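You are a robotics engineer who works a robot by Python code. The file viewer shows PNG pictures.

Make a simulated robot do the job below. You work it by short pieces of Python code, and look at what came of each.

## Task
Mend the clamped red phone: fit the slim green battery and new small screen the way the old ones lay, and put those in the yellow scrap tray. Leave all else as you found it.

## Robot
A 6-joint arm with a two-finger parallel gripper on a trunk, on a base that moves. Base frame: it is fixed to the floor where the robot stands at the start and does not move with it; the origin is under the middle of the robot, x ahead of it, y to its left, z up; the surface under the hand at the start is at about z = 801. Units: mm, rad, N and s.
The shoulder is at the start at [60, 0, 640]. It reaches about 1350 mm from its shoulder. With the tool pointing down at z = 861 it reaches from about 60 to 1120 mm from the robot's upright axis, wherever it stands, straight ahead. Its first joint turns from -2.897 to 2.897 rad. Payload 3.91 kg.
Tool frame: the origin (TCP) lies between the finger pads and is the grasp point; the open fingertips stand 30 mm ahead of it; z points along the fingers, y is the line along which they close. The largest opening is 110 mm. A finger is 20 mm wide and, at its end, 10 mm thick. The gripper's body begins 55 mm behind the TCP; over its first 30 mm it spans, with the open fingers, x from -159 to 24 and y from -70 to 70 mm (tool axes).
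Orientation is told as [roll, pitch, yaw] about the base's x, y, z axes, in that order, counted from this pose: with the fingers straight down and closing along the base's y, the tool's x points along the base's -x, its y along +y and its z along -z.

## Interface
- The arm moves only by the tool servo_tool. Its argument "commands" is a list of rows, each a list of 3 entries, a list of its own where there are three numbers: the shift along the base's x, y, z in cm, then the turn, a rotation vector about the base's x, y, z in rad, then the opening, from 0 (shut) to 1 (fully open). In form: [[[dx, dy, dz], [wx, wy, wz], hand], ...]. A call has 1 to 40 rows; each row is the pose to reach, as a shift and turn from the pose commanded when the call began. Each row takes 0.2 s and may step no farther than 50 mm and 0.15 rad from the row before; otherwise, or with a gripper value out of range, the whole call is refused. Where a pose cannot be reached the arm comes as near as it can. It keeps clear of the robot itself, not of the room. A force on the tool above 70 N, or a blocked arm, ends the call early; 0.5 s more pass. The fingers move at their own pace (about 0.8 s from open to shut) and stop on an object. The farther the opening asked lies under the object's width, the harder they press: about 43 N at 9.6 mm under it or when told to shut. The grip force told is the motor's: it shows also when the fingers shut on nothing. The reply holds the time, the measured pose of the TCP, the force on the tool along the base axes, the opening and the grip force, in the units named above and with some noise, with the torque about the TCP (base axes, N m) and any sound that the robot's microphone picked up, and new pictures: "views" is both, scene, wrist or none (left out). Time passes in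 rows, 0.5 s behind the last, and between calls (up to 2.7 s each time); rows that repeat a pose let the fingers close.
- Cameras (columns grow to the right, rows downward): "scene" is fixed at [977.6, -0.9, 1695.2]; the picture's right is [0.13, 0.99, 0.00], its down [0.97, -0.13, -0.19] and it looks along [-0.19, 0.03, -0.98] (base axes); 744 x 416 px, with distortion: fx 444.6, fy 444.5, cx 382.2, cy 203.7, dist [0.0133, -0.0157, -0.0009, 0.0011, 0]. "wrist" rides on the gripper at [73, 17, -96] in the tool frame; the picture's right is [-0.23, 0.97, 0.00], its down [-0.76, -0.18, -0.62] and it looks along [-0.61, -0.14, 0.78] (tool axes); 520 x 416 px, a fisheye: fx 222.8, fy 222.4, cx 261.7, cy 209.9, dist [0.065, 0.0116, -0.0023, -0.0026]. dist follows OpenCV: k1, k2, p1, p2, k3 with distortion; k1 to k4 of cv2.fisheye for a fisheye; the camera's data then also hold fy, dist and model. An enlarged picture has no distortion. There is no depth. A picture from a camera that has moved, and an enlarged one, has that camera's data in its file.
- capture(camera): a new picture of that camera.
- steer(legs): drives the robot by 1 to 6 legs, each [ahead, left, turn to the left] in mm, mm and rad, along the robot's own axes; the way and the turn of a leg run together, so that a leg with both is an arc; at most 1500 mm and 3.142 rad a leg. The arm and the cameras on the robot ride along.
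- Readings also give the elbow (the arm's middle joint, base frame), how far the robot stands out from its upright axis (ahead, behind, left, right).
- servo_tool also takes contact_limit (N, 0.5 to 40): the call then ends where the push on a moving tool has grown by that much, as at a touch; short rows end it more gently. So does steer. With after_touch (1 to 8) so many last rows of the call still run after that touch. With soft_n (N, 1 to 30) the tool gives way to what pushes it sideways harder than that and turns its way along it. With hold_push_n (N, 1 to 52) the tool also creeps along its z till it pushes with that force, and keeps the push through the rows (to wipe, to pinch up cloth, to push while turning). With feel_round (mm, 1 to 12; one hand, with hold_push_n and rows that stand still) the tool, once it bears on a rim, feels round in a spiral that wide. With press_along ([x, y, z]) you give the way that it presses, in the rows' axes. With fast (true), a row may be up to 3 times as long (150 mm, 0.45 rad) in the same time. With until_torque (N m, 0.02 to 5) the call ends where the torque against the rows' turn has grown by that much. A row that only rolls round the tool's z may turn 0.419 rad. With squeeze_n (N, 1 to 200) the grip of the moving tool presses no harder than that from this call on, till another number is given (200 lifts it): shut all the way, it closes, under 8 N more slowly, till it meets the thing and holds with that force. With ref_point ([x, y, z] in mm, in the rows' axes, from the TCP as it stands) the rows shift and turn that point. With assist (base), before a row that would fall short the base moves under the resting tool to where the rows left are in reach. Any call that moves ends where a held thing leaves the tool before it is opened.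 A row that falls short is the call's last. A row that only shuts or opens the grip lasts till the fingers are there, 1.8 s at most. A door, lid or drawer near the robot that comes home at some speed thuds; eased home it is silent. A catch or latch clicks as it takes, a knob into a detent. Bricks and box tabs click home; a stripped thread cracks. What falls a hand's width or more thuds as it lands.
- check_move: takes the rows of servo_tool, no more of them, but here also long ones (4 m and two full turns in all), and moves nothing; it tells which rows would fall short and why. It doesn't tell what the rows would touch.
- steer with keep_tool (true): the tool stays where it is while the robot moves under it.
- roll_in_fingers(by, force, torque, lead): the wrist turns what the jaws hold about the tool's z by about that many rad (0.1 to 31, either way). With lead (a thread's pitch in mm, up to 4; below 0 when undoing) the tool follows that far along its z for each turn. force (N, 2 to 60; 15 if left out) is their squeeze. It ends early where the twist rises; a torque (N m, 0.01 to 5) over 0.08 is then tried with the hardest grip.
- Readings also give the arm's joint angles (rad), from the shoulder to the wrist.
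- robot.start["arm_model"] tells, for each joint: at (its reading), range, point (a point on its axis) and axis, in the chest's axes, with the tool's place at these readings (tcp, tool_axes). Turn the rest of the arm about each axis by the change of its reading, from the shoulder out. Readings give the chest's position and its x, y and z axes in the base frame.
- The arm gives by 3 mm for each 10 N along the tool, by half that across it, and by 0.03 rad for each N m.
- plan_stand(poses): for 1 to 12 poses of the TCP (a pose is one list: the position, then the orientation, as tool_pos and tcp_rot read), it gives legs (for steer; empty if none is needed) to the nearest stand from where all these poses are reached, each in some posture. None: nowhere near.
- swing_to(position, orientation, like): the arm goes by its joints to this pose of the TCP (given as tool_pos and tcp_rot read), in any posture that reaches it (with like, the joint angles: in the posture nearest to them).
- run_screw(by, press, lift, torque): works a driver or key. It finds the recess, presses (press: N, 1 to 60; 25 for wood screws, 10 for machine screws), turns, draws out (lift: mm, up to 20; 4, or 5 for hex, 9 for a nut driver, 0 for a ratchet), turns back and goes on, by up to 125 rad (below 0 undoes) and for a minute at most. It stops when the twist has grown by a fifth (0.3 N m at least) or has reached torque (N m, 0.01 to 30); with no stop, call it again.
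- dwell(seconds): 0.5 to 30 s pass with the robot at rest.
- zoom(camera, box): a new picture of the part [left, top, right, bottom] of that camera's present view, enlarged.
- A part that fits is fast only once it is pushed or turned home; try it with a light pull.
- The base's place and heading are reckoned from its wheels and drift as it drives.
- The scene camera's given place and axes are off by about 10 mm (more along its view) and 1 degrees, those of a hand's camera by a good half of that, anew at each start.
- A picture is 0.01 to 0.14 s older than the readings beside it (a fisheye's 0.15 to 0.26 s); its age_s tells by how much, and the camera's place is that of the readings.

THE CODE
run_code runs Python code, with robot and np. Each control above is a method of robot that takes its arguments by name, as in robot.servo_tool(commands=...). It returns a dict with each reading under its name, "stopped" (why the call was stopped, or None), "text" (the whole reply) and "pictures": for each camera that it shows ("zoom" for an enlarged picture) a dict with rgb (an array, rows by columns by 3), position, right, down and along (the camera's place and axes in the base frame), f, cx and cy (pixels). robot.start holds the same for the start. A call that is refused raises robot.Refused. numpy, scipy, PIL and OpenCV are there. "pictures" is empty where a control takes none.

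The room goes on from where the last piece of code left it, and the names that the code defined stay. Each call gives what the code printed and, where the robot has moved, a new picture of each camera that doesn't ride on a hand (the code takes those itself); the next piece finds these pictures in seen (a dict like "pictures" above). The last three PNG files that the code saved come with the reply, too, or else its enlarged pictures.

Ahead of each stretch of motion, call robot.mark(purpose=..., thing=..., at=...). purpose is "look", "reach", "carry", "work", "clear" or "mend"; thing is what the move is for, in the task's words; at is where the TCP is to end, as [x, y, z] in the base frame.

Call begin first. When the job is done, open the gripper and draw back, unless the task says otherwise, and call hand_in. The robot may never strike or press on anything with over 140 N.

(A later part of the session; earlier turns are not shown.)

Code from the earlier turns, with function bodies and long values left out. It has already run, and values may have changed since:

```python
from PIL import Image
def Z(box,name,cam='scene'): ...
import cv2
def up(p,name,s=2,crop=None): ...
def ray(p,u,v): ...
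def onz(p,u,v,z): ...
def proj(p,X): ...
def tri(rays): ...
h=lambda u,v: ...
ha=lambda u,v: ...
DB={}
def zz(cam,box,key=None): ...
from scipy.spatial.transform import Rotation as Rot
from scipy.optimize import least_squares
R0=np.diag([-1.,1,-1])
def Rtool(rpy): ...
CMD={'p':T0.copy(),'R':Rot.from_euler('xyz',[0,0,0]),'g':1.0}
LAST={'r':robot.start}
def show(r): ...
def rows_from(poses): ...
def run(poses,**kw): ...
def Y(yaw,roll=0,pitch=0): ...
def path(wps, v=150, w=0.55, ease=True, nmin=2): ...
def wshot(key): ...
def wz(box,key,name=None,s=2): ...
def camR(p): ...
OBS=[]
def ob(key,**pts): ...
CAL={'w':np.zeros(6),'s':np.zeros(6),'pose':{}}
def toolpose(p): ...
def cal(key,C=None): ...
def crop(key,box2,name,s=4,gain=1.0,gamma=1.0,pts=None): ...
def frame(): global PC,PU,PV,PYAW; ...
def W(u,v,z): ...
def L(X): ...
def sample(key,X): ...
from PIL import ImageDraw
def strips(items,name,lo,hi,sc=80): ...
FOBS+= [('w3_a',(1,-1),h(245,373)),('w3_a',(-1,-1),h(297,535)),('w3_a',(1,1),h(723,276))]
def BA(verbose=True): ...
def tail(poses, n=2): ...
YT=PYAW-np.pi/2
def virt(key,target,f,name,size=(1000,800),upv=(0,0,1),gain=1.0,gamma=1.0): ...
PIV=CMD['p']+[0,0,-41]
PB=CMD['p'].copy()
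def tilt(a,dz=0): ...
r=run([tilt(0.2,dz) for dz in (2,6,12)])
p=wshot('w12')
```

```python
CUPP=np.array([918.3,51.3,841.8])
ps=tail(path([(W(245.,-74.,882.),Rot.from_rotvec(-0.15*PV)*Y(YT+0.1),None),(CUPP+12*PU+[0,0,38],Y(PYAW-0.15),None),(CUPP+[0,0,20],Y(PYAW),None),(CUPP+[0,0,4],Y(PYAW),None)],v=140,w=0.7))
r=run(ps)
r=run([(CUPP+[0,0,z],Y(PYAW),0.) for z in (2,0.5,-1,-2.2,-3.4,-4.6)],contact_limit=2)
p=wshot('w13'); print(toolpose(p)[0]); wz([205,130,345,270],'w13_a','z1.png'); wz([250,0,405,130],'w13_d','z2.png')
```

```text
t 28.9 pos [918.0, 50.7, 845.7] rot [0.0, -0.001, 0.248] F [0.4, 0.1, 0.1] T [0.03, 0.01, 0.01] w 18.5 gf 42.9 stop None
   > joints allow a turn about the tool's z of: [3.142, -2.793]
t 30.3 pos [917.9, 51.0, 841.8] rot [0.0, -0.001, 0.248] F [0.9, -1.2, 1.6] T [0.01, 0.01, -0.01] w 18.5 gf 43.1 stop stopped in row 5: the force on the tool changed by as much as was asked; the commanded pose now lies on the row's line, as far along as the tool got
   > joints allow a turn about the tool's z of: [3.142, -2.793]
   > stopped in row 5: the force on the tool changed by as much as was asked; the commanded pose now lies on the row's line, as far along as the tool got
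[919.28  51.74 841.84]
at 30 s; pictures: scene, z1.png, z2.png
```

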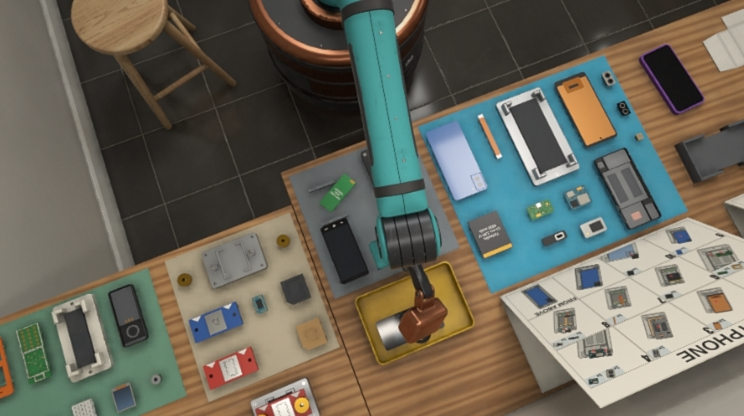

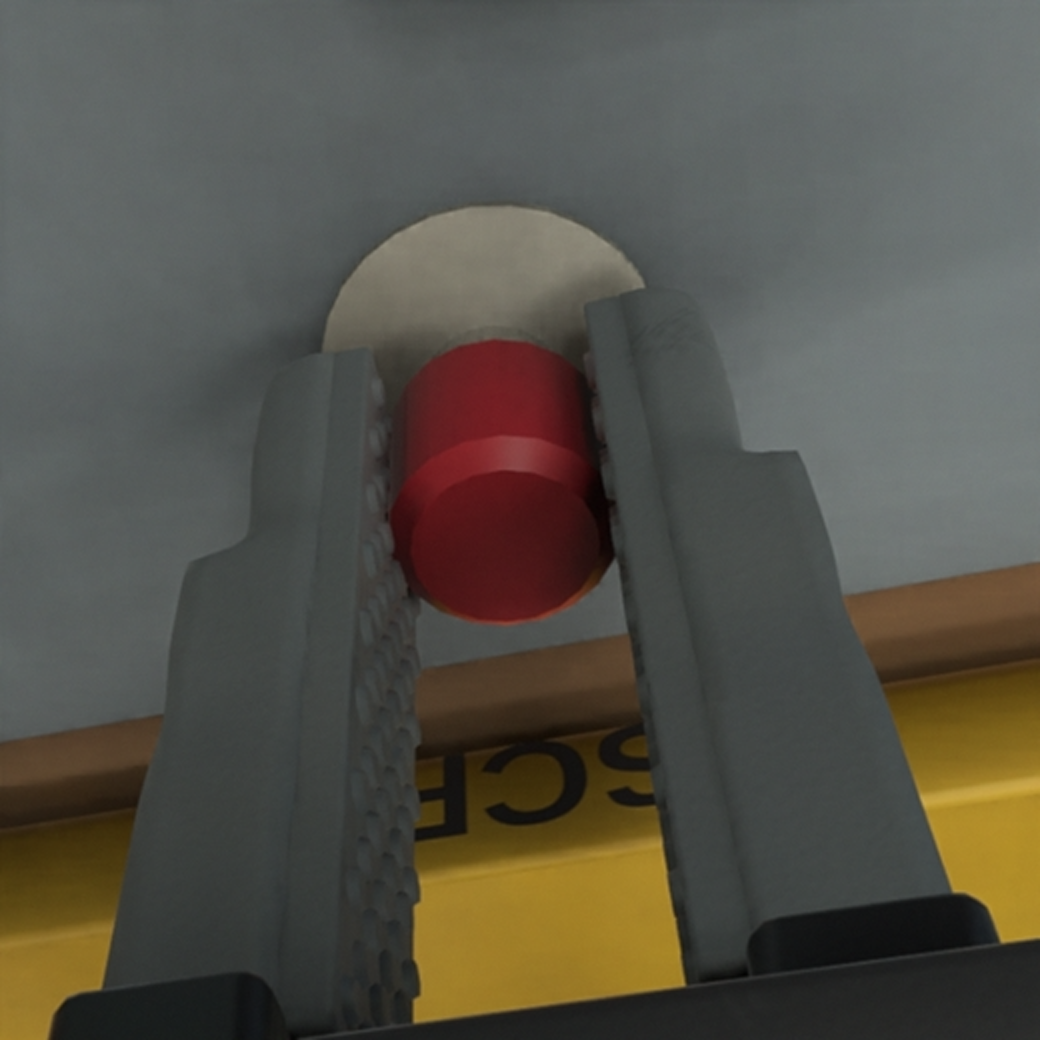

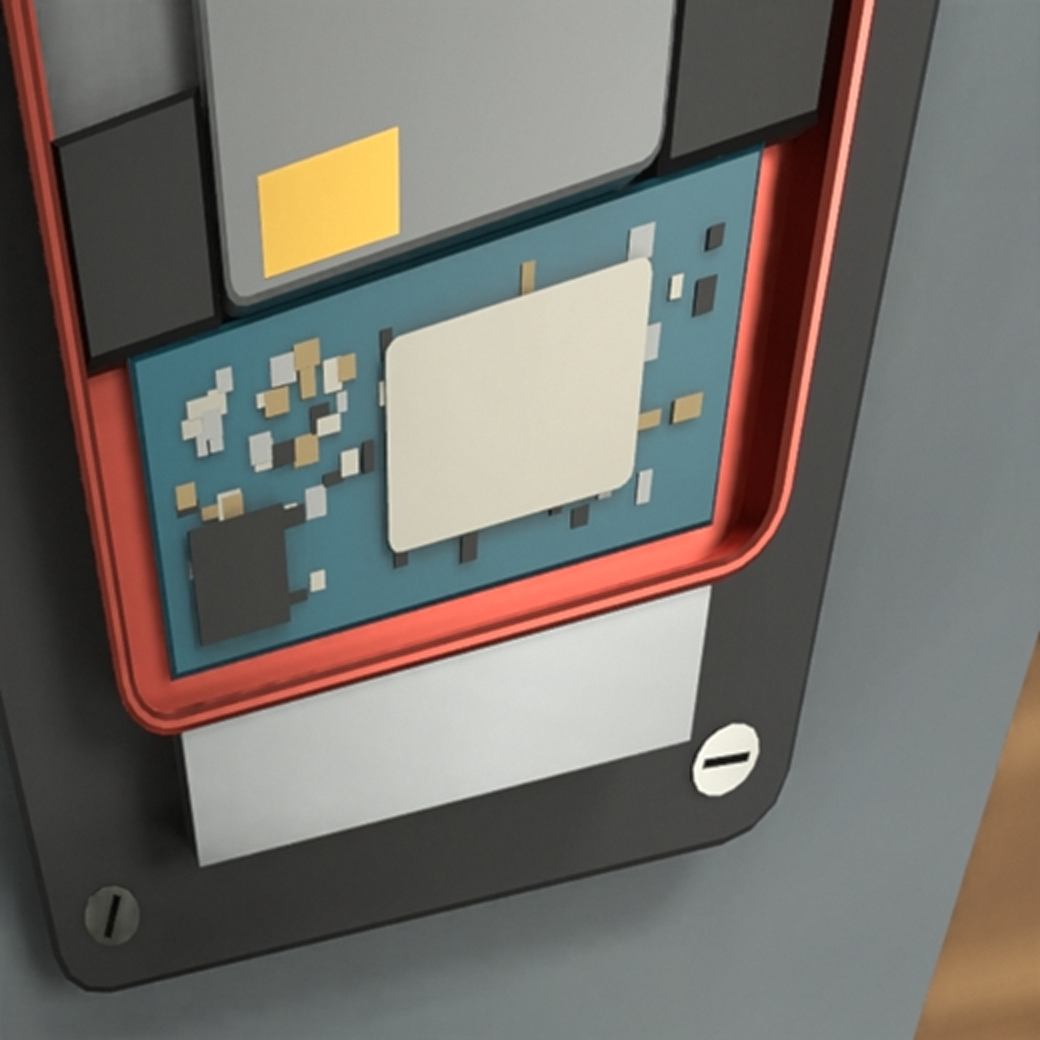

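```python
CMD['p']=CUPP.copy(); CMD['R']=Y(PYAW); R=Y(PYAW)
robot.mark(purpose='clear',thing='suction cup',at=list(CUPP+[0,0,34]))
g=33.2/110
r=run([(CUPP,R,g),(CUPP+[0,0,2],R,g),(CUPP+[0,0,12],R,g),(CUPP+[0,0,26],R,g)])
robot.mark(purpose='reach',thing='old battery',at=list(W(-2.,0.,853.)))
r=run(tail(path([(W(120.,-39.,880.),None,None),(W(6.,-2.,880.),None,None),(W(-2.,0.,872.),None,None),(W(-2.,0.,867.),None,None)],v=130),3))
p=wshot('w14'); print(L(toolpose(p)[0]),L(r['tool_pos'])); up(p,'z1.png',2); wz([205,130,345,270],'w14_a','z2.png'); wz([185,20,320,140],'w14_b','z3.png')
```

```text
t 32.0 pos [918.9, 53.0, 867.2] rot [0.0, 0.001, 0.248] F [0.3, -0.5, -0.1] T [-0.04, -0.01, 0.01] w 33.7 gf 0.0 stop None
   > joints allow a turn about the tool's z of: [3.142, -2.793]
t 34.3 pos [778.1, 58.3, 865.0] rot [0.0, -0.001, 0.248] F [0.5, 0.0, -0.6] T [-0.04, 0.0, -0.02] w 33.7 gf 0.1 stop None
   > joints allow a turn about the tool's z of: [3.142, -2.793]
[ -1.51   0.31 865.94] [ -3.18  -1.13 865.  ]
at 34 s; pictures: scene, z1.png, z2.png, z3.png
```

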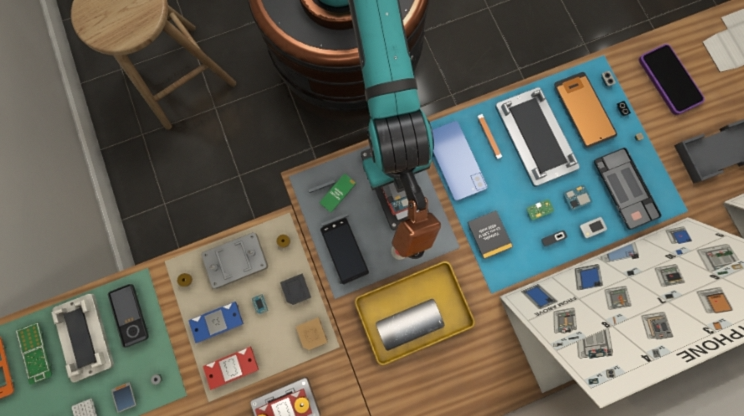

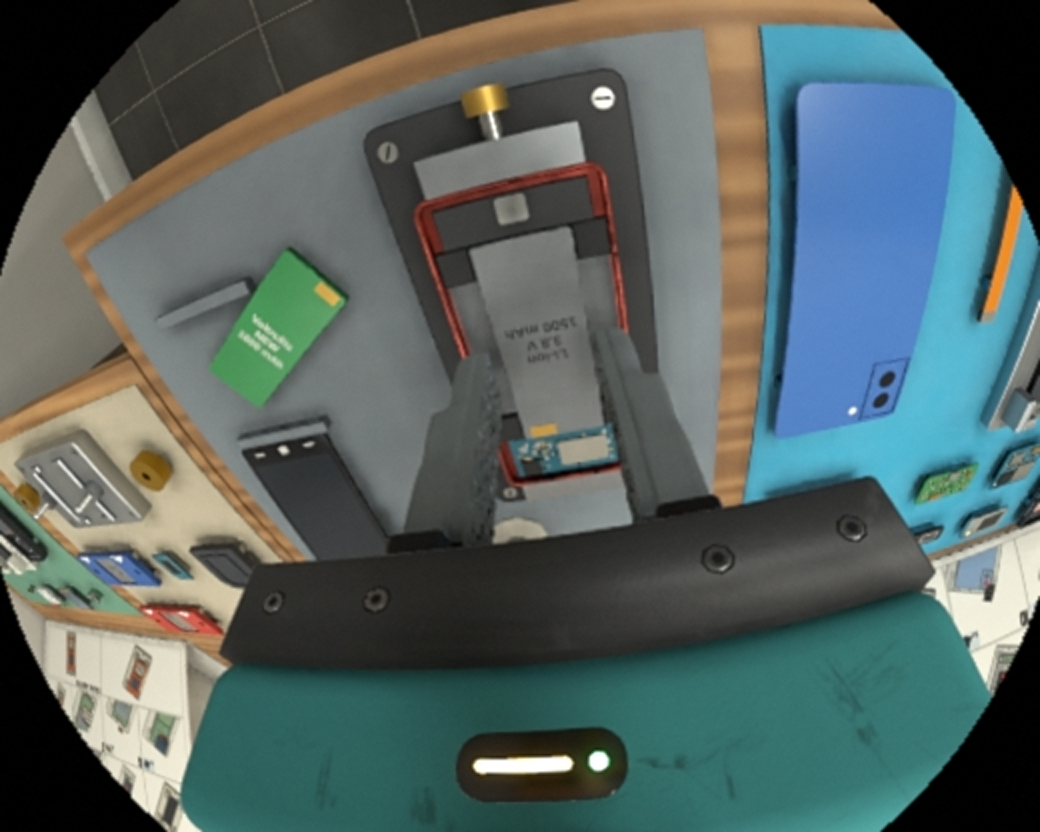

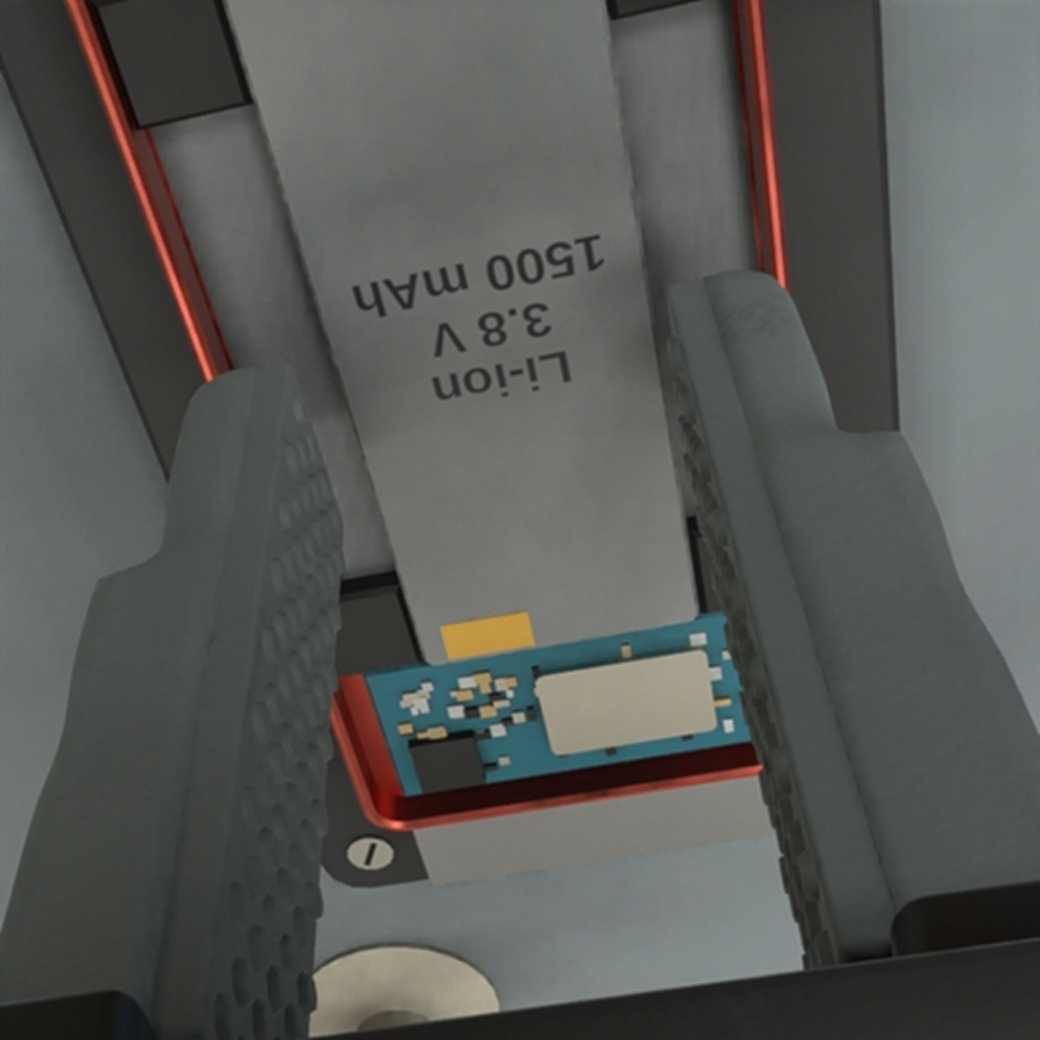

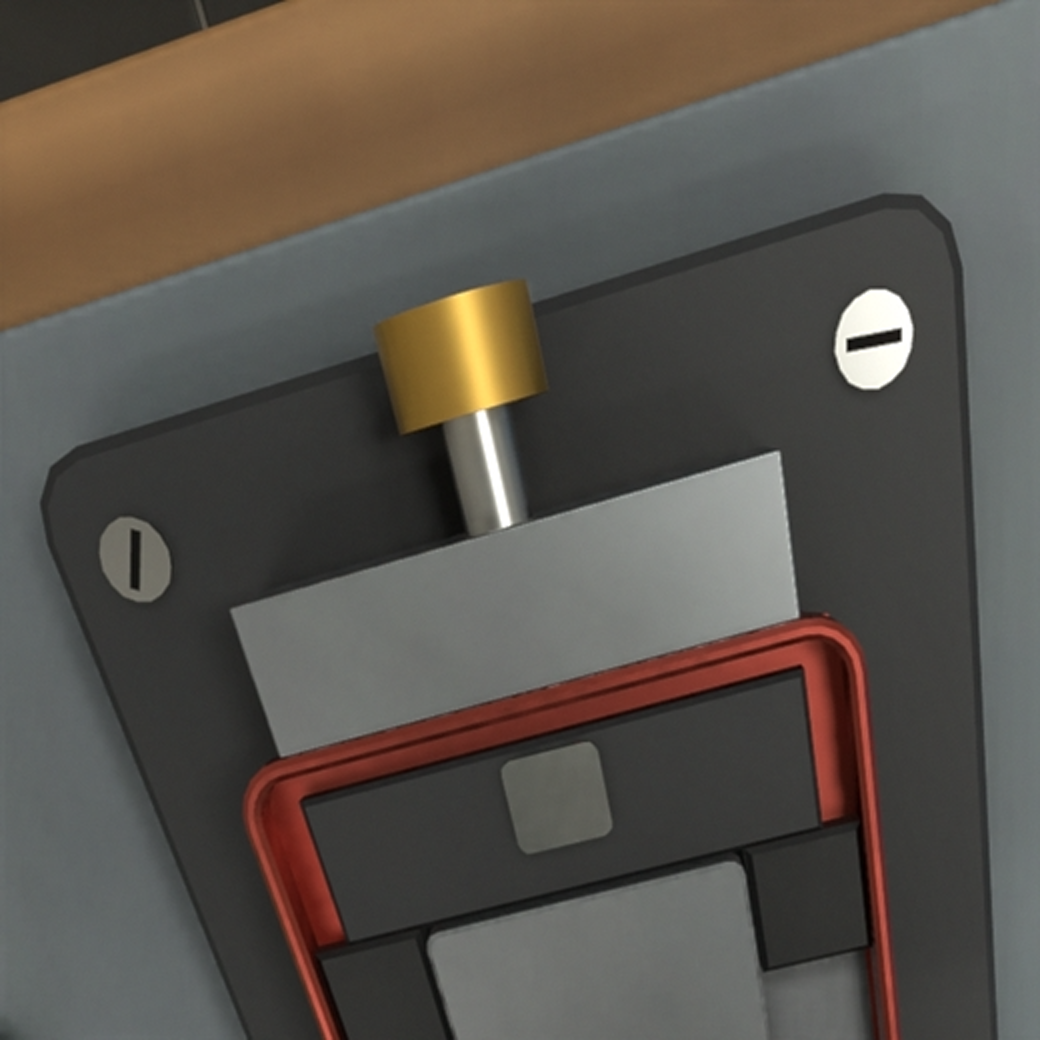

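```python
def obv(key,target,f,size=(1000,800),upv=(0,0,1),**pts):
    c=cal(key); a=np.array(target,float)-c['position']; a/=np.linalg.norm(a)
    rr=np.cross(a,upv); rr/=np.linalg.norm(rr); dd=np.cross(a,rr)
    for n,(u,v) in pts.items():
        X=c['position']+100*(a+(u-size[0]/2)*rr/f+(v-size[1]/2)*dd/f); OBS.append((key,n)+tuple(proj(c,X)))
obv('w9_ph',W(45.,0.,825.),2400,sFR=(174,657),sFL=(847,657),jFR=(272,529),jFL=(750,531),o1=(396,343),o2=(484,344),o3=(485,322),o4=(398,321))
obv('w9_ns',W(135.,-145.,810.),2600,ndispFL=(668,505),ndispFR=(269,284),ncam=(508,448))
obv('w9_ns2',W(50.,-145.,805.),2600,nhome=(565.5,347.5),ndL=(688,381.5),ndR=(448.5,315.5))
ob('w4_d',sFL=(729.5,766),sFR=(117,917),jFL=(695,744),jFR=(206,868))
ob('w4_a',knob=(504.5,545.5))
ob('w5_a',sNR=(180.5,506),sNL=(863,305),home=(563.5,715.5),dL=(736,671.5),dR=(397.5,759),jNL=(776,404),jNR=(270,548))
ob('w5_c',g1=(845,408),g2=(922,475),g3=(898,504),g4=(821,437),ribA=(526,374),ribB=(85,490))
ob('w7_b',sNR=(139.5,542.5),sNL=(859,332),home=(543,764.5),dL=(724.5,718.5),dR=(369,809),jNL=(767,438),jNR=(231,590))
ob('w8_b',sNR=(177,531.5),sNL=(843.5,337.5),jNL=(758,435),jNR=(264,575))
ob('w13_d',sFL=(726,760),sFR=(112,916),jFL=(691,738),jFR=(200,867),o1=(265,278),o2=(400,232),o3=(398,126),o4=(258,177),c1=(318,581),c2=(676,287),c3=(643.5,487),pcbFR=(176,677),bkFR=(191,98),bkFR2=(60,148))
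ob('w14_a',sFR=(370.5,853.5),o1=(448,660),o2=(535,645),o3=(528,611),o4=(440,627),c1=(504,761),c3=(728,726),bkFR=(397,584),bkNR=(245,101),bkNR2=(140,125))
ob('w14_b',sNR=(135.5,559.5),sNL=(874,339.5),jNL=(780,451),jNR=(230,609))
FOBS+=[('w14_a',(1,-1),h(291,363)),('w14_a',(-1,-1),h(343,522)),('w14_a',(1,1),h(667,288)),('w4_a',(1,-1),h(370,348)),('w4_a',(1,1),h(585,304))]
LAG={}
OBS[:]=[o for o in OBS if not(o[0]=='w2_a' and o[1]=='knob')]
PT=BA(False); frame(); print(PC,PYAW)
for n in PT: print(n,PT[n],L(PT[n]))
c=cal('w14_a'); print('tool',L(c['T']),Rot.from_matrix(c['Rt']@R0).as_euler('xyz')*1000)
```

```text
cost 90.50642032137677 425 w [ 4.89 -6.4  -0.46] [ 3.06 -0.05 -3.37] sd [0.29 0.17 0.47] [0.97 0.77 0.93] 
s [9.44 2.32 1.31] [ 5.83 -5.13  2.73] fg [-0.43  0.82  0.7 ]
w0 [-0.04  0.08  0.29] [-0.59 -0.26  0.24]
w1 [ 0.43  0.02 -0.98] [0.21 0.49 0.37]
w13 [-0.51  0.24 -0.14] [ 0.    0.07 -0.46]
w14 [0.05 0.08 0.89] [-0.07 -0.13 -0.1 ]
w2 [-2.4  -0.03 -0.23] [ 0.02 -0.28 -0.58]
w3 [ 0.04  0.12 -0.07] [ 0.61  0.5  -0.02]
w4 [ 0.52 -0.27 -0.02] [-0.19 -0.21  0.51]
w5 [-0.35 -0.16  0.83] [-0.19  0.29  0.03]
w7 [-0.11  0.24  0.18] [ 0.02  0.15 -0.17]
w8 [ 0.8  -0.32 -1.03] [-0.1  -0.49  0.13]
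w9 [ 0.1  -0.03  0.05] [-0.01 -0.22  0.12]
bad ('w1_c', 'ribA') [0.22 1.19]
[780.9   60.26   0.  ] 0.2519893479510691
bkFR [809.19  50.02 824.23] [ 24.84 -16.97 824.23]
c1 [835.81  63.84 825.43] [ 54.07 -10.22 825.43]
c3 [829.1   90.63 825.49] [ 54.25  17.39 825.49]
cup [917.97  51.42 801.29] [130.53 -42.74 801.29]
dL [723.3   62.99 830.22] [-55.1   17.01 830.22]
dR [731.78  30.01 830.33] [-55.11 -17.04 830.33]
g1 [759.27 -27.17 805.88] [-42.75 -79.28 805.88]
g2 [766.73 -20.37 805.58] [-33.83 -74.55 805.58]
g3 [770.17 -23.88 805.7 ] [-31.37 -78.81 805.7 ]
g4 [762.61 -30.82 805.84] [-40.42 -83.64 805.84]
home [727.58  46.47 829.9 ] [-55.07  -0.06 829.9 ]
jFL [846.62 102.03 825.8 ] [ 74.06  24.07 825.8 ]
jFR [858.67  55.54 825.94] [ 74.14 -23.96 825.94]
jNL [703.15  65.07 825.85] [-74.09  24.04 825.85]
jNR [715.06  18.64 826.58] [-74.14 -23.89 826.58]
knob [918.22  51.33 832.55] [130.76 -42.89 832.55]
matFR [994.67 -87.97 800.42] [ 170.06 -196.85  800.42]
matNR [ 735.26 -155.09  800.39] [ -97.89 -197.17  800.39]
ncam [955.97 -32.42 816.23] [ 146.43 -133.4   816.23]
ndL [846.01 -56.56 804.38] [  33.93 -129.37  804.38]
ndR [855.24 -89.42 804.38] [  34.67 -163.49  804.38]
ndispFL [948.12 -18.35 816.  ] [ 142.34 -117.83  816.  ]
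ndispFR [962.15 -68.65 815.84] [ 143.38 -170.02  815.84]
ndispL [850.34 -45.9  804.99] [  40.77 -120.12  804.99]
ndispR [864.52 -96.   805.17] [  42.02 -172.18  805.17]
nhome [850.61 -72.97 804.39] [  34.29 -146.41  804.39]
o1 [818.26  56.31 826.78] [ 35.19 -13.14 826.78]
o2 [815.74  66.2  826.71] [ 35.22  -2.94 826.71]
o3 [810.78  64.95 826.71] [ 30.11  -2.91 826.71]
o4 [813.35  55.12 826.8 ] [ 30.14 -13.07 826.8 ]
rib2A [828.43 -42.68 807.25] [  20.36 -111.54  807.25]
rib2B [842.92 -98.44 807.07] [  20.49 -169.15  807.07]
ribA [756.09 -61.12 807.07] [ -54.29 -111.36  807.07]
ribB [ 770.73 -117.12  807.36] [ -54.08 -169.24  807.36]
sFL [849.12 113.02 813.81] [ 79.21  34.09 813.81]
sFR [866.13  47.01 813.81] [ 79.23 -34.09 813.81]
sNL [695.67  73.55 813.81] [-79.22  34.12 813.81]
sNR [712.69   7.47 813.81] [-79.22 -34.12 813.81]
tool [ -2.3   -0.42 866.36] [ -0.08  -1.8  247.56]
at 34 s; pictures: none, as the robot has not moved
```

```python
def ortho(keys,fn,ur,vr,name,sc=12,step=5,gain=1.3,gamma=.8,marks=()):
    vv,uu=np.meshgrid(np.arange(vr[0],vr[1],1/sc),np.arange(ur[0],ur[1],1/sc)); X=fn(uu,vv)
    im=np.zeros(X.shape)
    for k in keys[::-1]:
        s=sample(k,X); m=np.abs(s).sum(-1)>1e-6; im[m]=s[m]
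    im=np.clip(255*(np.clip(im,0,255)/255*gain)**gamma,0,255).astype(np.uint8)
    I=Image.fromarray(im); d=ImageDraw.Draw(I)
    for u in np.arange(np.ceil(ur[0]/step)*step,ur[1],step):
        d.text((2,(u-ur[0])*sc-5),'%g'%u,fill=(255,255,0))
        for v in np.arange(np.ceil(vr[0]/step)*step,vr[1],step):
            x,y=(v-vr[0])*sc,(u-ur[0])*sc; d.line([x-2,y,x+2,y],fill=(0,255,255)); d.line([x,y-2,x,y+2],fill=(0,255,255))
    for v in np.arange(np.ceil(vr[0]/step)*step,vr[1],step): d.text(((v-vr[0])*sc-6,2),'%g'%v,fill=(255,255,0))
    for poly in marks: d.line([((v-vr[0])*sc,(u-ur[0])*sc) for u,v in poly],fill=(255,0,255))
    I.save(name)
ortho(['w14_b','w14_a'],lambda u,v:W(u,v,826.7+0*u),(-68,68),(-36,36),'z1.png',sc=9)
zt=826.7
strips([(k+' L',k,lambda t,s,a=a,b=b:W(a+(b-a)*s,t,zt+0*t)) for k,a,b in [('w14_b',-40,-34),('w14_b',-30,-27),('w14_a',-25,-12),('w13_d',26,33)]]+
       [(k+' R',k,lambda t,s,a=a,b=b:W(a+(b-a)*s,-t,zt+0*t)) for k,a,b in [('w14_b',-40,-34),('w14_a',-25,-12),('w13_d',26,33),('w13_d',20.5,23)]],'z2.png',14,31,sc=75)
strips([(k+' N',k,lambda t,s,a=a,b=b:W(-t,a+(b-a)*s,zt+0*t)) for k,a,b in [('w14_b',-12,-6),('w14_b',6,12)]]+
       [(k+' F',k,lambda t,s,a=a,b=b:W(t,a+(b-a)*s,zt+0*t)) for k,a,b in [('w13_d',-12,-4),('w13_d',2,12),('w14_a',2,12)]],'z3.png',32,48)
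```

```text
at 34 s; pictures: z1.png, z2.png, z3.png
```

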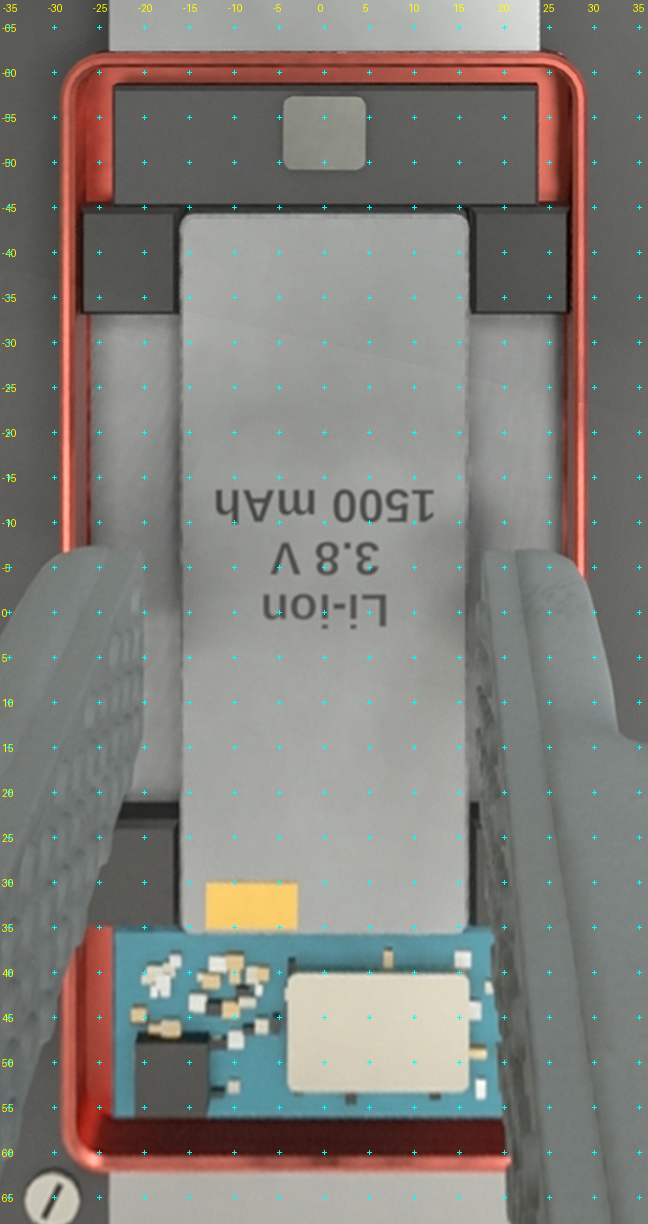

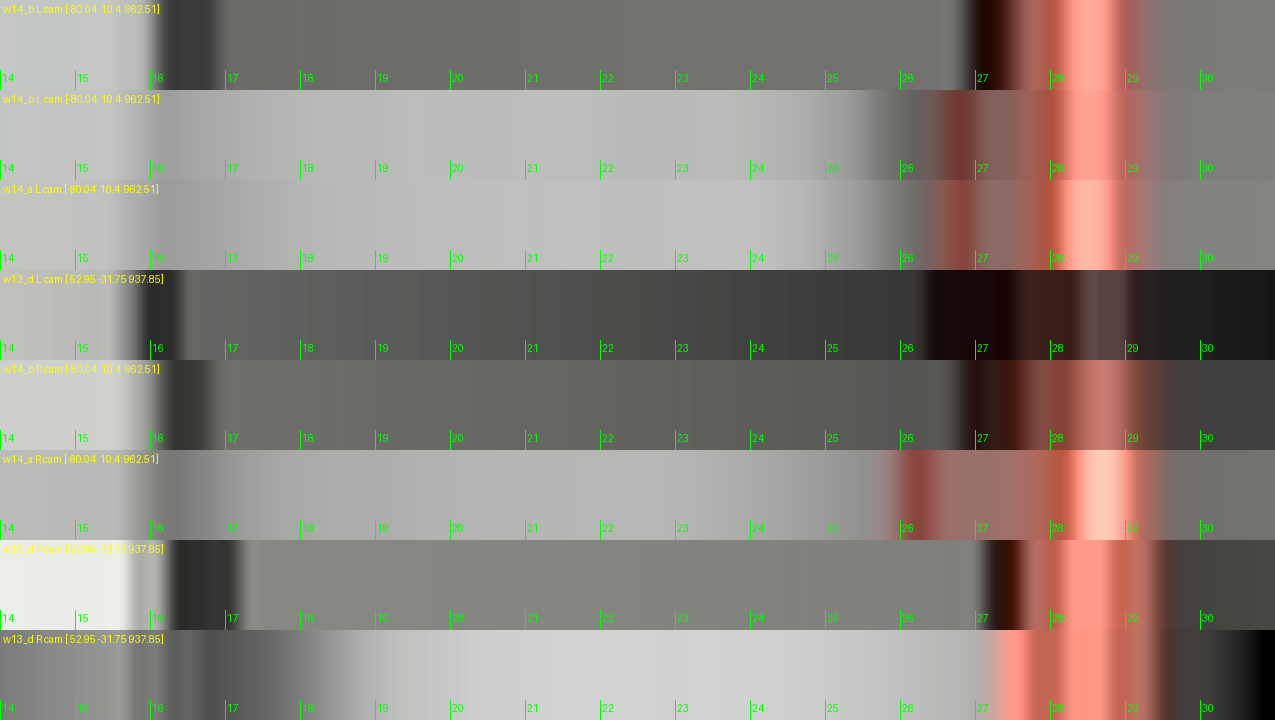

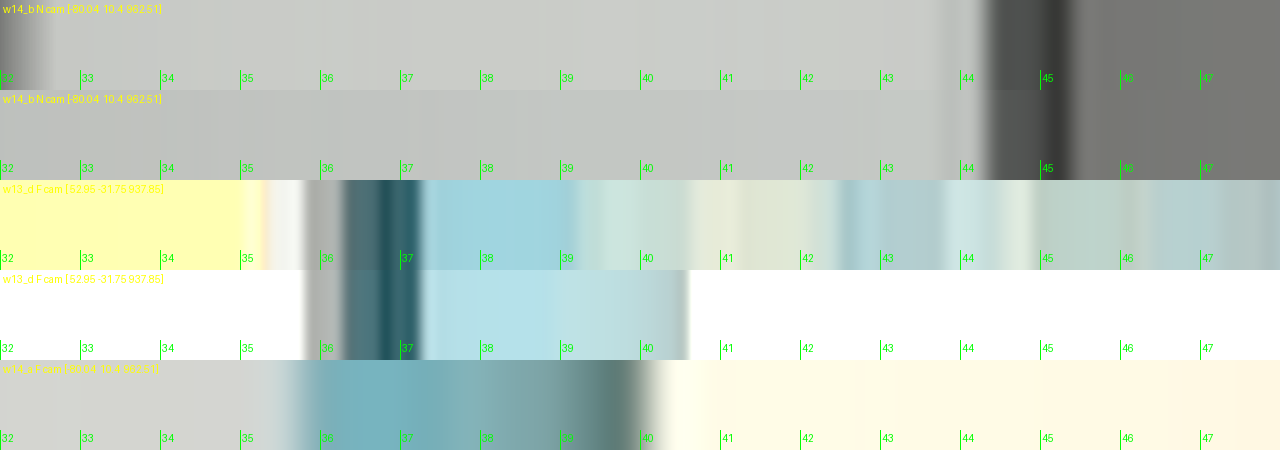

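```python
FEAT=[('sNL','w14_b',PT['sNL'],4.5),('sNR','w14_b',PT['sNR'],4.5),('jNL','w14_b',PT['jNL']*[1,1,0]+[0,0,825.9],3),('jNR','w14_b',PT['jNR']*[1,1,0]+[0,0,825.9],3),
      ('sq','w14_b',W(-53.,0.,824.8),5.2),('chips','w14_a',W(43.5,-13.,825.3),4.5),('shield','w14_a',W(52.,15.,826.),3.5),('sFR','w13_d',PT['sFR'],3.8),('sFL','w13_d',PT['sFL'],3.8),
      ('bkNR','w14_b',W(-33.,-22.,824.3),4.8),('bkNL','w14_b',W(-33.,22.,824.3),4.8),('nhome','w2_b',PT['nhome'],4),('ndR','w2_b',PT['ndR'],4)]
def patch(key,X,s,sc=8,A=None):
    t=np.arange(-round(s*sc),round(s*sc)+1)/sc; vv,uu=np.meshgrid(t,t); a,b=(PU,PV) if A is None else A
    return sample(key,X+uu[...,None]*a+vv[...,None]*b).astype(np.float32)
def match(ref,big,sc=8):
    m=cv2.matchTemplate(big,ref,cv2.TM_CCOEFF_NORMED); i,j=np.unravel_index(m.argmax(),m.shape)
    if i in(0,m.shape[0]-1) or j in (0,m.shape[1]-1): return None,0
    di=.5*(m[i-1,j]-m[i+1,j])/(m[i-1,j]-2*m[i,j]+m[i+1,j]); dj=.5*(m[i,j-1]-m[i,j+1])/(m[i,j-1]-2*m[i,j]+m[i,j+1])
    return np.array([i+di-(m.shape[0]-1)/2,j+dj-(m.shape[1]-1)/2])/sc,m[i,j]
def locate(pk,skip=(),verbose=True,thr=0.8):
    keys=[k for k in DB if k.startswith(pk+'_')]
    p=DB[pk];T,Rt=toolpose(p)
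    pri=np.r_[(np.array(p['tool_pos'])-T)/2,Rot.from_matrix(Rtool(p['tcp_rot'])@Rt.T).as_rotvec()/2]
    CAL['pose'][pk]=pri.copy()
    for it in range(2):
        ob_=[]
        for n,rk,X,s in FEAT:
            if n in skip: continue
            ref=patch(rk,X,s)
            for k in keys:
                c=cal(k); uv=proj(c,X)
                if not(15<uv[0]<505 and 15<uv[1]<505): continue
                d,sco=match(ref,patch(k,X,s+(3 if it==0 else 1.5)))
                if sco>thr: ob_.append((n,k,X,proj(c,X+d[0]*PU+d[1]*PV),sco))
        def res(e):
            C=dict(CAL);C['pose']={pk:e}
            return np.r_[np.ravel([(proj(cal(k,C),X)-uv)/0.5 for n,k,X,uv,_ in ob_]),(e-pri)/[.8,.8,.8,.001,.001,.001]]
        s_=least_squares(res,CAL['pose'][pk],loss='soft_l1',x_scale='jac'); CAL['pose'][pk]=s_.x
    c=cal(keys[0]); rpy=Rot.from_matrix(c['Rt']@R0).as_euler('xyz')
    if verbose: print([(o[0],round(float(o[4]),2),np.round(s_.fun[2*i:2*i+2]*.5,1).tolist()) for i,o in enumerate(ob_)])
    print(pk,'tool',L(c['T']),'tip',L(c['T']+c['Rt']@[0,0,30]),'rpy-phone mrad',(rpy-[0,0,PYAW])*1000,'cmd',L(CMD['p']),'vs reading',(s_.x-pri)[:3])
    return c['T'],c['Rt']
def look(pk,**kw):
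    wshot(pk); wz([205,130,345,270],pk+'_a'); wz([180,20,325,145],pk+'_b'); wz([105,190,185,270],pk+'_c')
    return locate(pk,**kw)
locate('w14')
R=Y(PYAW+0.004,0,0.001)
r=run([(W(-3.,0.3,864.),R,g),(W(-3.6,0.45,861.5),R,g),(W(-3.7,0.45,860.6),R,g),(W(-3.7,0.45,860.5),R,g)])
T,Rt=look('w15'); up(DB['w15_a'],'z1.png',2)
```

```text
[('sNL', 1.0, [-0.0, 0.0]), ('sNR', 1.0, [0.0, 0.0]), ('jNL', 1.0, [-0.0, -0.0]), ('jNR', 1.0, [0.0, -0.0]), ('sq', 1.0, [0.0, -0.0]), ('chips', 1.0, [0.0, 0.0]), ('shield', 1.0, [0.0, 0.0]), ('bkNL', 1.0, [0.0, -0.0])]
w14 tool [ -2.37  -0.48 865.52] tip [ -2.32  -0.48 835.52] rpy-phone mrad [ 0.   -1.78 -4.28] cmd [ -2.02  -0.08 867.  ] vs reading [-0.01  0.01  0.05]
t 35.4 pos [777.2, 61.2, 859.8] rot [0.0, 0.0, 0.258] F [-0.7, 0.9, -0.6] T [0.0, -0.04, 0.01] w 33.7 gf 0.1 stop None
   > joints allow a turn about the tool's z of: [3.142, -2.793]
[('sNL', 1.0, [0.1, -0.0]), ('sNR', 0.99, [0.4, -0.1]), ('jNL', 1.0, [-0.1, 0.1]), ('jNR', 1.0, [0.2, 0.0]), ('sq', 0.99, [0.0, -0.2]), ('chips', 0.99, [0.1, -0.5]), ('shield', 0.99, [0.0, -0.2]), ('sFR', 0.81, [0.4, 1.5]), ('bkNL', 0.87, [-0.8, 0.0]), ('bkNL', 1.0, [-0.0, -0.0]), ('nhome', 0.99, [-0.2, 0.3]), ('ndR', 1.0, [-0.2, -0.0])]
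w15 tool [ -3.6    0.9  860.44] tip [ -3.56   0.8  830.44] rpy-phone mrad [-3.33 -1.4   4.09] cmd [ -3.7    0.45 860.5 ] vs reading [-0.46 -0.53  0.58]
at 35 s; pictures: scene, z1.png
```

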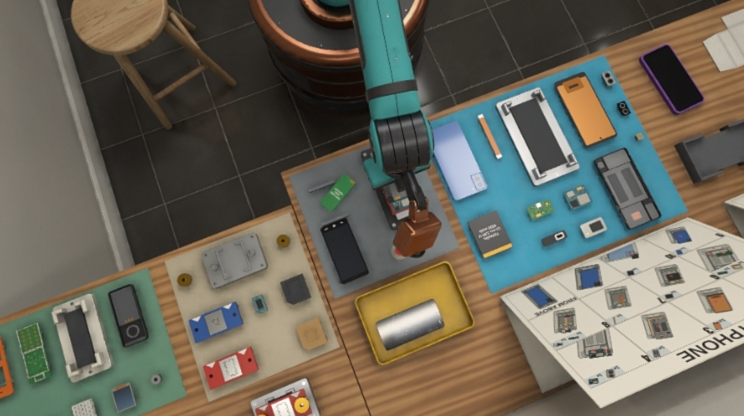

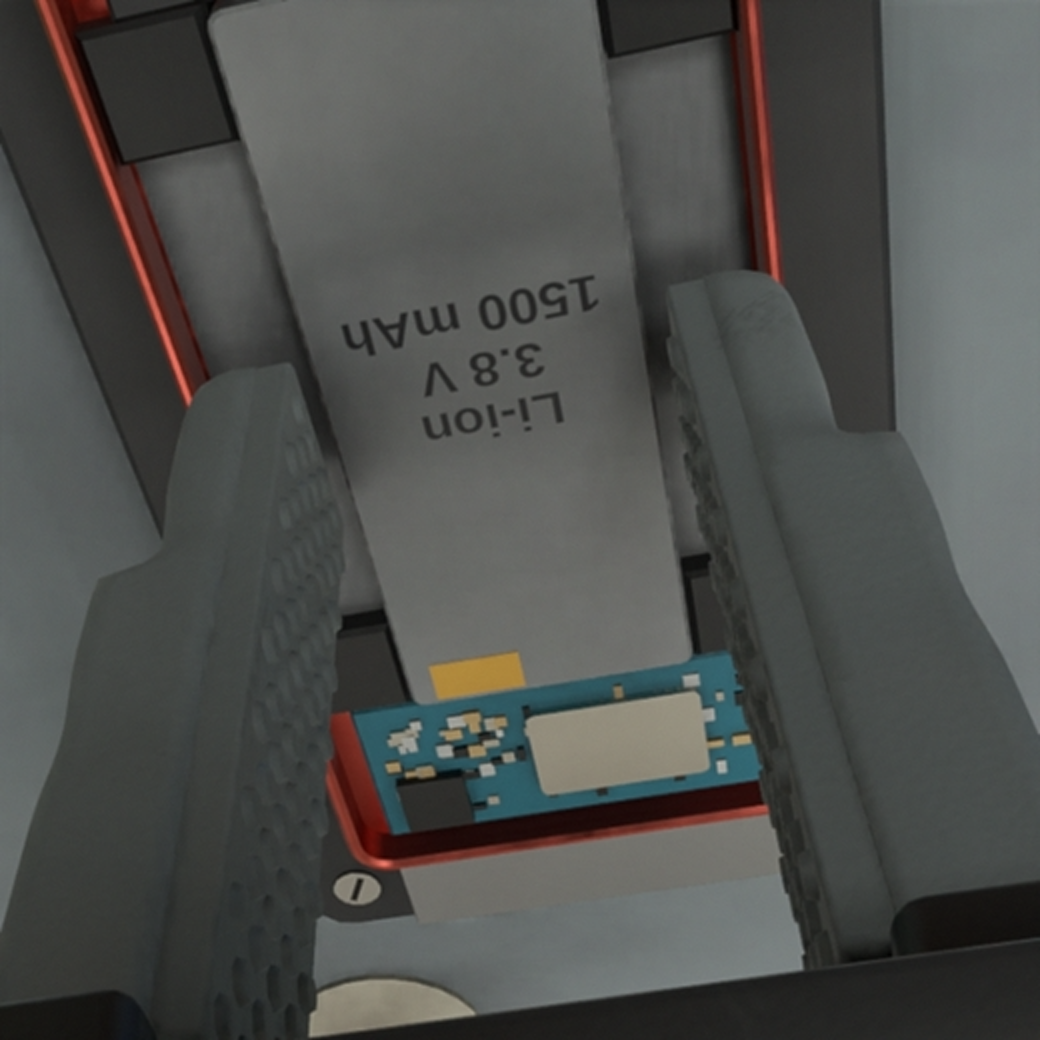

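```python
PT=BA(False); frame()
REF={n:patch(rk,X,s) for n,rk,X,s in FEAT}
import inspect
def locate(pk,skip=(),verbose=False,thr=0.88):
    keys=[k for k in DB if k.startswith(pk+'_')]
    p=DB[pk];T,Rt=toolpose(p)
    pri=np.r_[(np.array(p['tool_pos'])-T)/2,Rot.from_matrix(Rtool(p['tcp_rot'])@Rt.T).as_rotvec()/2]
    CAL['pose'][pk]=pri.copy()
    for it in range(2):
        ob_=[]
        for n,rk,X,s in FEAT:
            if n in skip: continue
            for k in keys:
                c=cal(k); uv=proj(c,X)
                if not(15<uv[0]<505 and 15<uv[1]<505) or (X-c['position'])@c['along']<0: continue
                d,sco=match(REF[n],patch(k,X,s+(3 if it==0 else 1.5)))
                if sco>thr: ob_.append((n,k,X,proj(c,X+d[0]*PU+d[1]*PV),sco))
        def res(e):
            C=dict(CAL);C['pose']={pk:e}
            return np.r_[np.ravel([(proj(cal(k,C),X)-uv)/0.5 for n,k,X,uv,_ in ob_]),(e-pri)/[.8,.8,.8,.001,.001,.001]]
        s_=least_squares(res,CAL['pose'][pk],loss='soft_l1',x_scale='jac'); CAL['pose'][pk]=s_.x
    c=cal(keys[0]); rpy=Rot.from_matrix(c['Rt']@R0).as_euler('xyz')
    if verbose: print([(o[0],round(float(o[4]),2),np.round(s_.fun[2*i:2*i+2]*.5,1).tolist()) for i,o in enumerate(ob_)])
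    print(pk,len(ob_),'tool',L(c['T']),'tip',L(c['T']+c['Rt']@[0,0,30]),'rpy-phone mrad',(rpy-[0,0,PYAW])*1000,'cmd',L(CMD['p']),'vs reading',(s_.x-pri)[:3])
    return c['T'],c['Rt']
locate('w15',verbose=True)
R=Y(PYAW+0.001,0,0.001)
r=run([(W(-3.9,-0.1,z),R,g) for z in (859.5,858.3,857,855.5,854,852.7,852.2)],contact_limit=3)
T,Rt=look('w16',verbose=True); up(DB['w16_a'],'z1.png',2)
```

```text
cost 90.50642031993573 425 w [ 4.89 -6.4  -0.46] [ 3.06 -0.05 -3.37] sd [0.29 0.17 0.47] [0.97 0.77 0.93] 
s [9.44 2.32 1.31] [ 5.83 -5.13  2.73] fg [-0.43  0.82  0.7 ]
w0 [-0.04  0.08  0.29] [-0.59 -0.26  0.24]
w1 [ 0.43  0.02 -0.98] [0.21 0.49 0.37]
w13 [-0.51  0.24 -0.14] [ 0.    0.07 -0.46]
w14 [0.05 0.08 0.89] [-0.07 -0.13 -0.1 ]
w2 [-2.4  -0.03 -0.23] [ 0.02 -0.28 -0.58]
w3 [ 0.04  0.12 -0.07] [ 0.61  0.5  -0.02]
w4 [ 0.52 -0.27 -0.02] [-0.19 -0.21  0.51]
w5 [-0.35 -0.16  0.83] [-0.19  0.29  0.03]
w7 [-0.11  0.24  0.18] [ 0.02  0.15 -0.17]
w8 [ 0.8  -0.32 -1.03] [-0.1  -0.49  0.13]
w9 [ 0.1  -0.03  0.05] [-0.01 -0.22  0.12]
bad ('w1_c', 'ribA') [0.22 1.19]
[('sNL', 1.0, [-0.1, -0.0]), ('sNR', 1.0, [0.1, 0.2]), ('jNL', 1.0, [-0.1, 0.0]), ('jNR', 1.0, [0.0, 0.1]), ('sq', 0.99, [0.0, -0.1]), ('chips', 0.98, [0.3, 0.1]), ('shield', 0.99, [0.3, 0.1]), ('bkNL', 1.0, [0.0, -0.1]), ('nhome', 0.99, [-0.2, -0.1]), ('ndR', 0.99, [-0.1, -0.2])]
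w15 10 tool [ -3.49   0.81 861.11] tip [ -3.48   0.81 831.11] rpy-phone mrad [ 0.   -0.39  3.6 ] cmd [ -3.7    0.45 860.5 ] vs reading [-0.33 -0.58  1.26]
t 36.6 pos [776.7, 59.9, 858.0] rot [0.0, 0.0, 0.258] F [0.1, 0.1, 0.9] T [0.03, 0.0, 0.02] w 33.3 gf 0.1 stop stopped in row 3: the force on the tool changed by as much as was asked; the commanded pose now lies on the row's line, as far along as the tool got
   > joints allow a turn about the tool's z of: [3.142, -2.793]
   > stopped in row 3: the force on the tool changed by as much as was asked; the commanded pose now lies on the row's line, as far along as the tool got
[('sNL', 1.0, [-0.2, 0.1]), ('sNR', 0.99, [0.2, 0.3]), ('jNL', 1.0, [-0.2, 0.1]), ('jNR', 1.0, [0.1, 0.1]), ('sq', 0.99, [0.0, -0.1]), ('chips', 0.99, [0.2, 0.2]), ('shield', 0.99, [0.3, 0.3]), ('bkNL', 0.97, [0.4, -0.5]), ('bkNL', 1.0, [-0.1, -0.1]), ('nhome', 0.99, [-0.3, -0.1]), ('ndR', 0.99, [-0.2, -0.2])]
w16 11 tool [ -4.51   1.31 858.26] tip [ -4.51   1.32 828.26] rpy-phone mrad [0.36 0.04 3.27] cmd [ -4.16   0.7  858.  ] vs reading [-0.49 -0.01  0.53]
at 37 s; pictures: scene, z1.png
```

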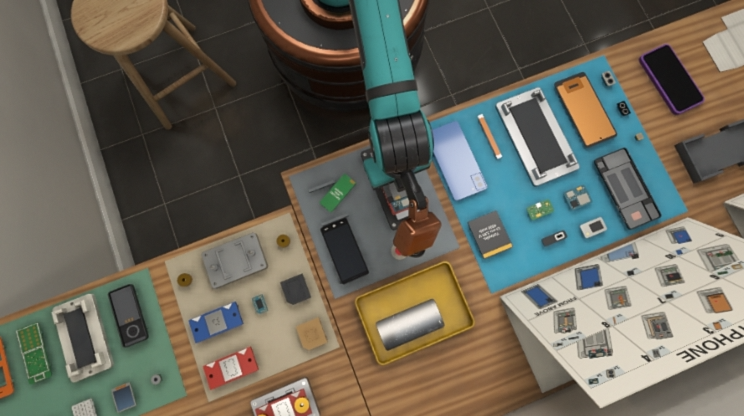

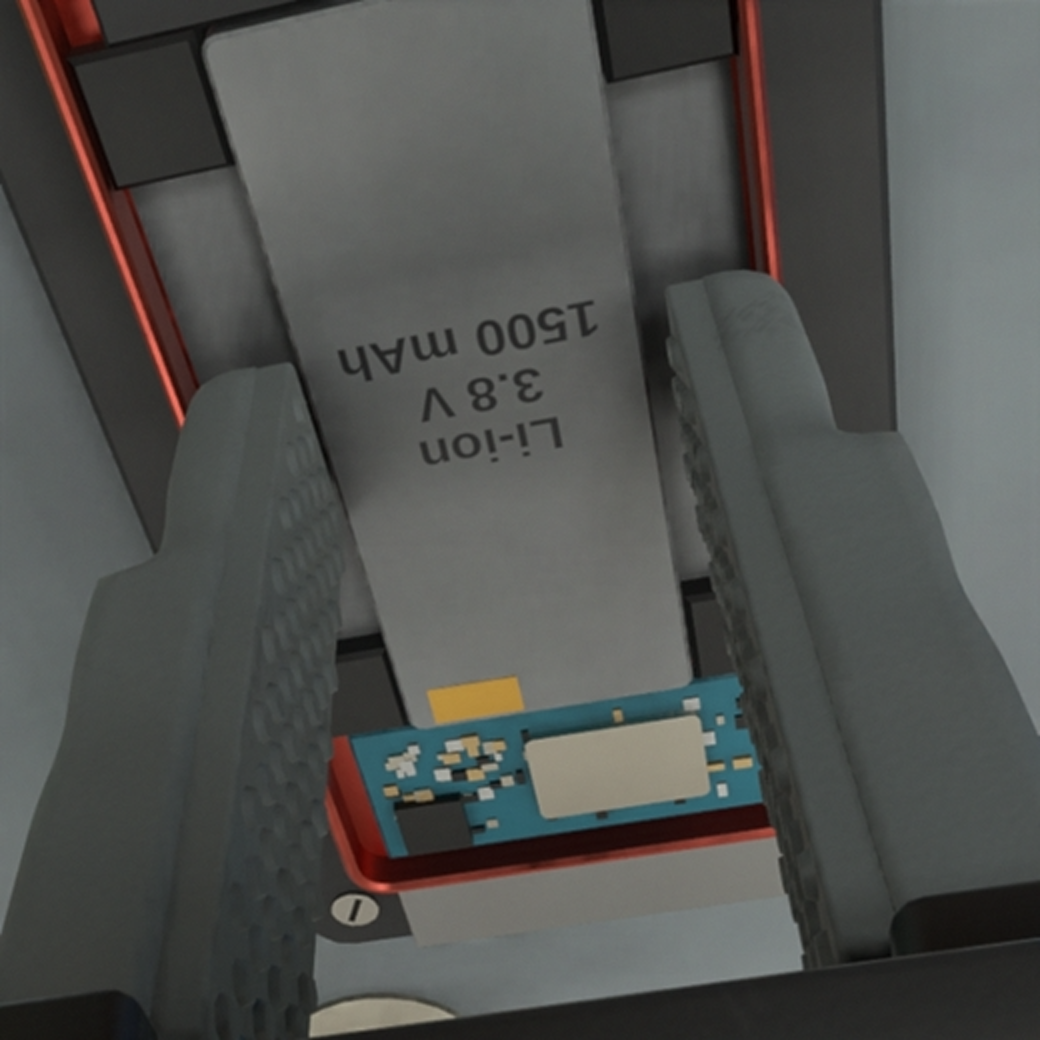

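```python
import re
LOG=[]
def run(poses,**kw):
    p0=(CMD['p'].copy(),CMD['R'],CMD['g'])
    r=robot.servo_tool(commands=rows_from(poses),**kw); LAST['r']=r
    if r['stopped'] is None:
        CMD['p']=np.array(poses[-1][0],float); CMD['R']=poses[-1][1]; CMD['g']=poses[-1][2]
    else:
        m=re.search(r'row (\d+)',r['stopped']); i=int(m.group(1))-1 if m else len(poses)-1
        a=poses[i-1] if i>0 else p0; b=poses[i]; d=np.array(b[0])-a[0]; X=np.array(r['tool_pos'],float)
        X=(X+toolpose(robot.capture(camera='wrist')['pictures']['wrist'])[0])/2
        if "row's line" in r['stopped'] and d@d>1e-9: CMD['p']=a[0]+d*((X-a[0])@d)/(d@d); CMD['R']=b[1]
        else: CMD['p']=X; CMD['R']=Rot.from_euler('xyz',r['tcp_rot'])
        CMD['g']=b[2]
    LOG.append((dict(CMD),{k:v for k,v in r.items() if k!='pictures'}))
    show(r); print('   q',r['joint angles']); return r
print(LAST['r']['joint angles'])
CMD['p']=W(-3.9,-0.1,858.2); CMD['R']=R
r=run([(W(-3.9,-1.2,858.6),R,g),(W(-3.9,-1.2,858.5),R,g)])
T,Rt=look('w17')
```

```text
[-0.084, 0.236, 0.0, 1.674, 0.0, 1.229, -0.171]
t 37.3 pos [777.5, 58.3, 859.7] rot [0.0, 0.0, 0.258] F [0.5, 0.3, -0.4] T [0.01, -0.01, 0.01] w 33.4 gf 0.2 stop None
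   > joints allow a turn about the tool's z of: [3.142, -2.793]
   q [-0.082, 0.236, 0.0, 1.672, 0.0, 1.23, -0.175]
w17 11 tool [ -5.24   0.12 858.9 ] tip [ -5.23   0.12 828.9 ] rpy-phone mrad [-0.01 -0.23  3.67] cmd [ -3.9  -1.2 858.5] vs reading [-1.37  1.23 -1.27]
at 37 s; pictures: scene, 132_zoom.png, 133_zoom.png, 134_zoom.png
```

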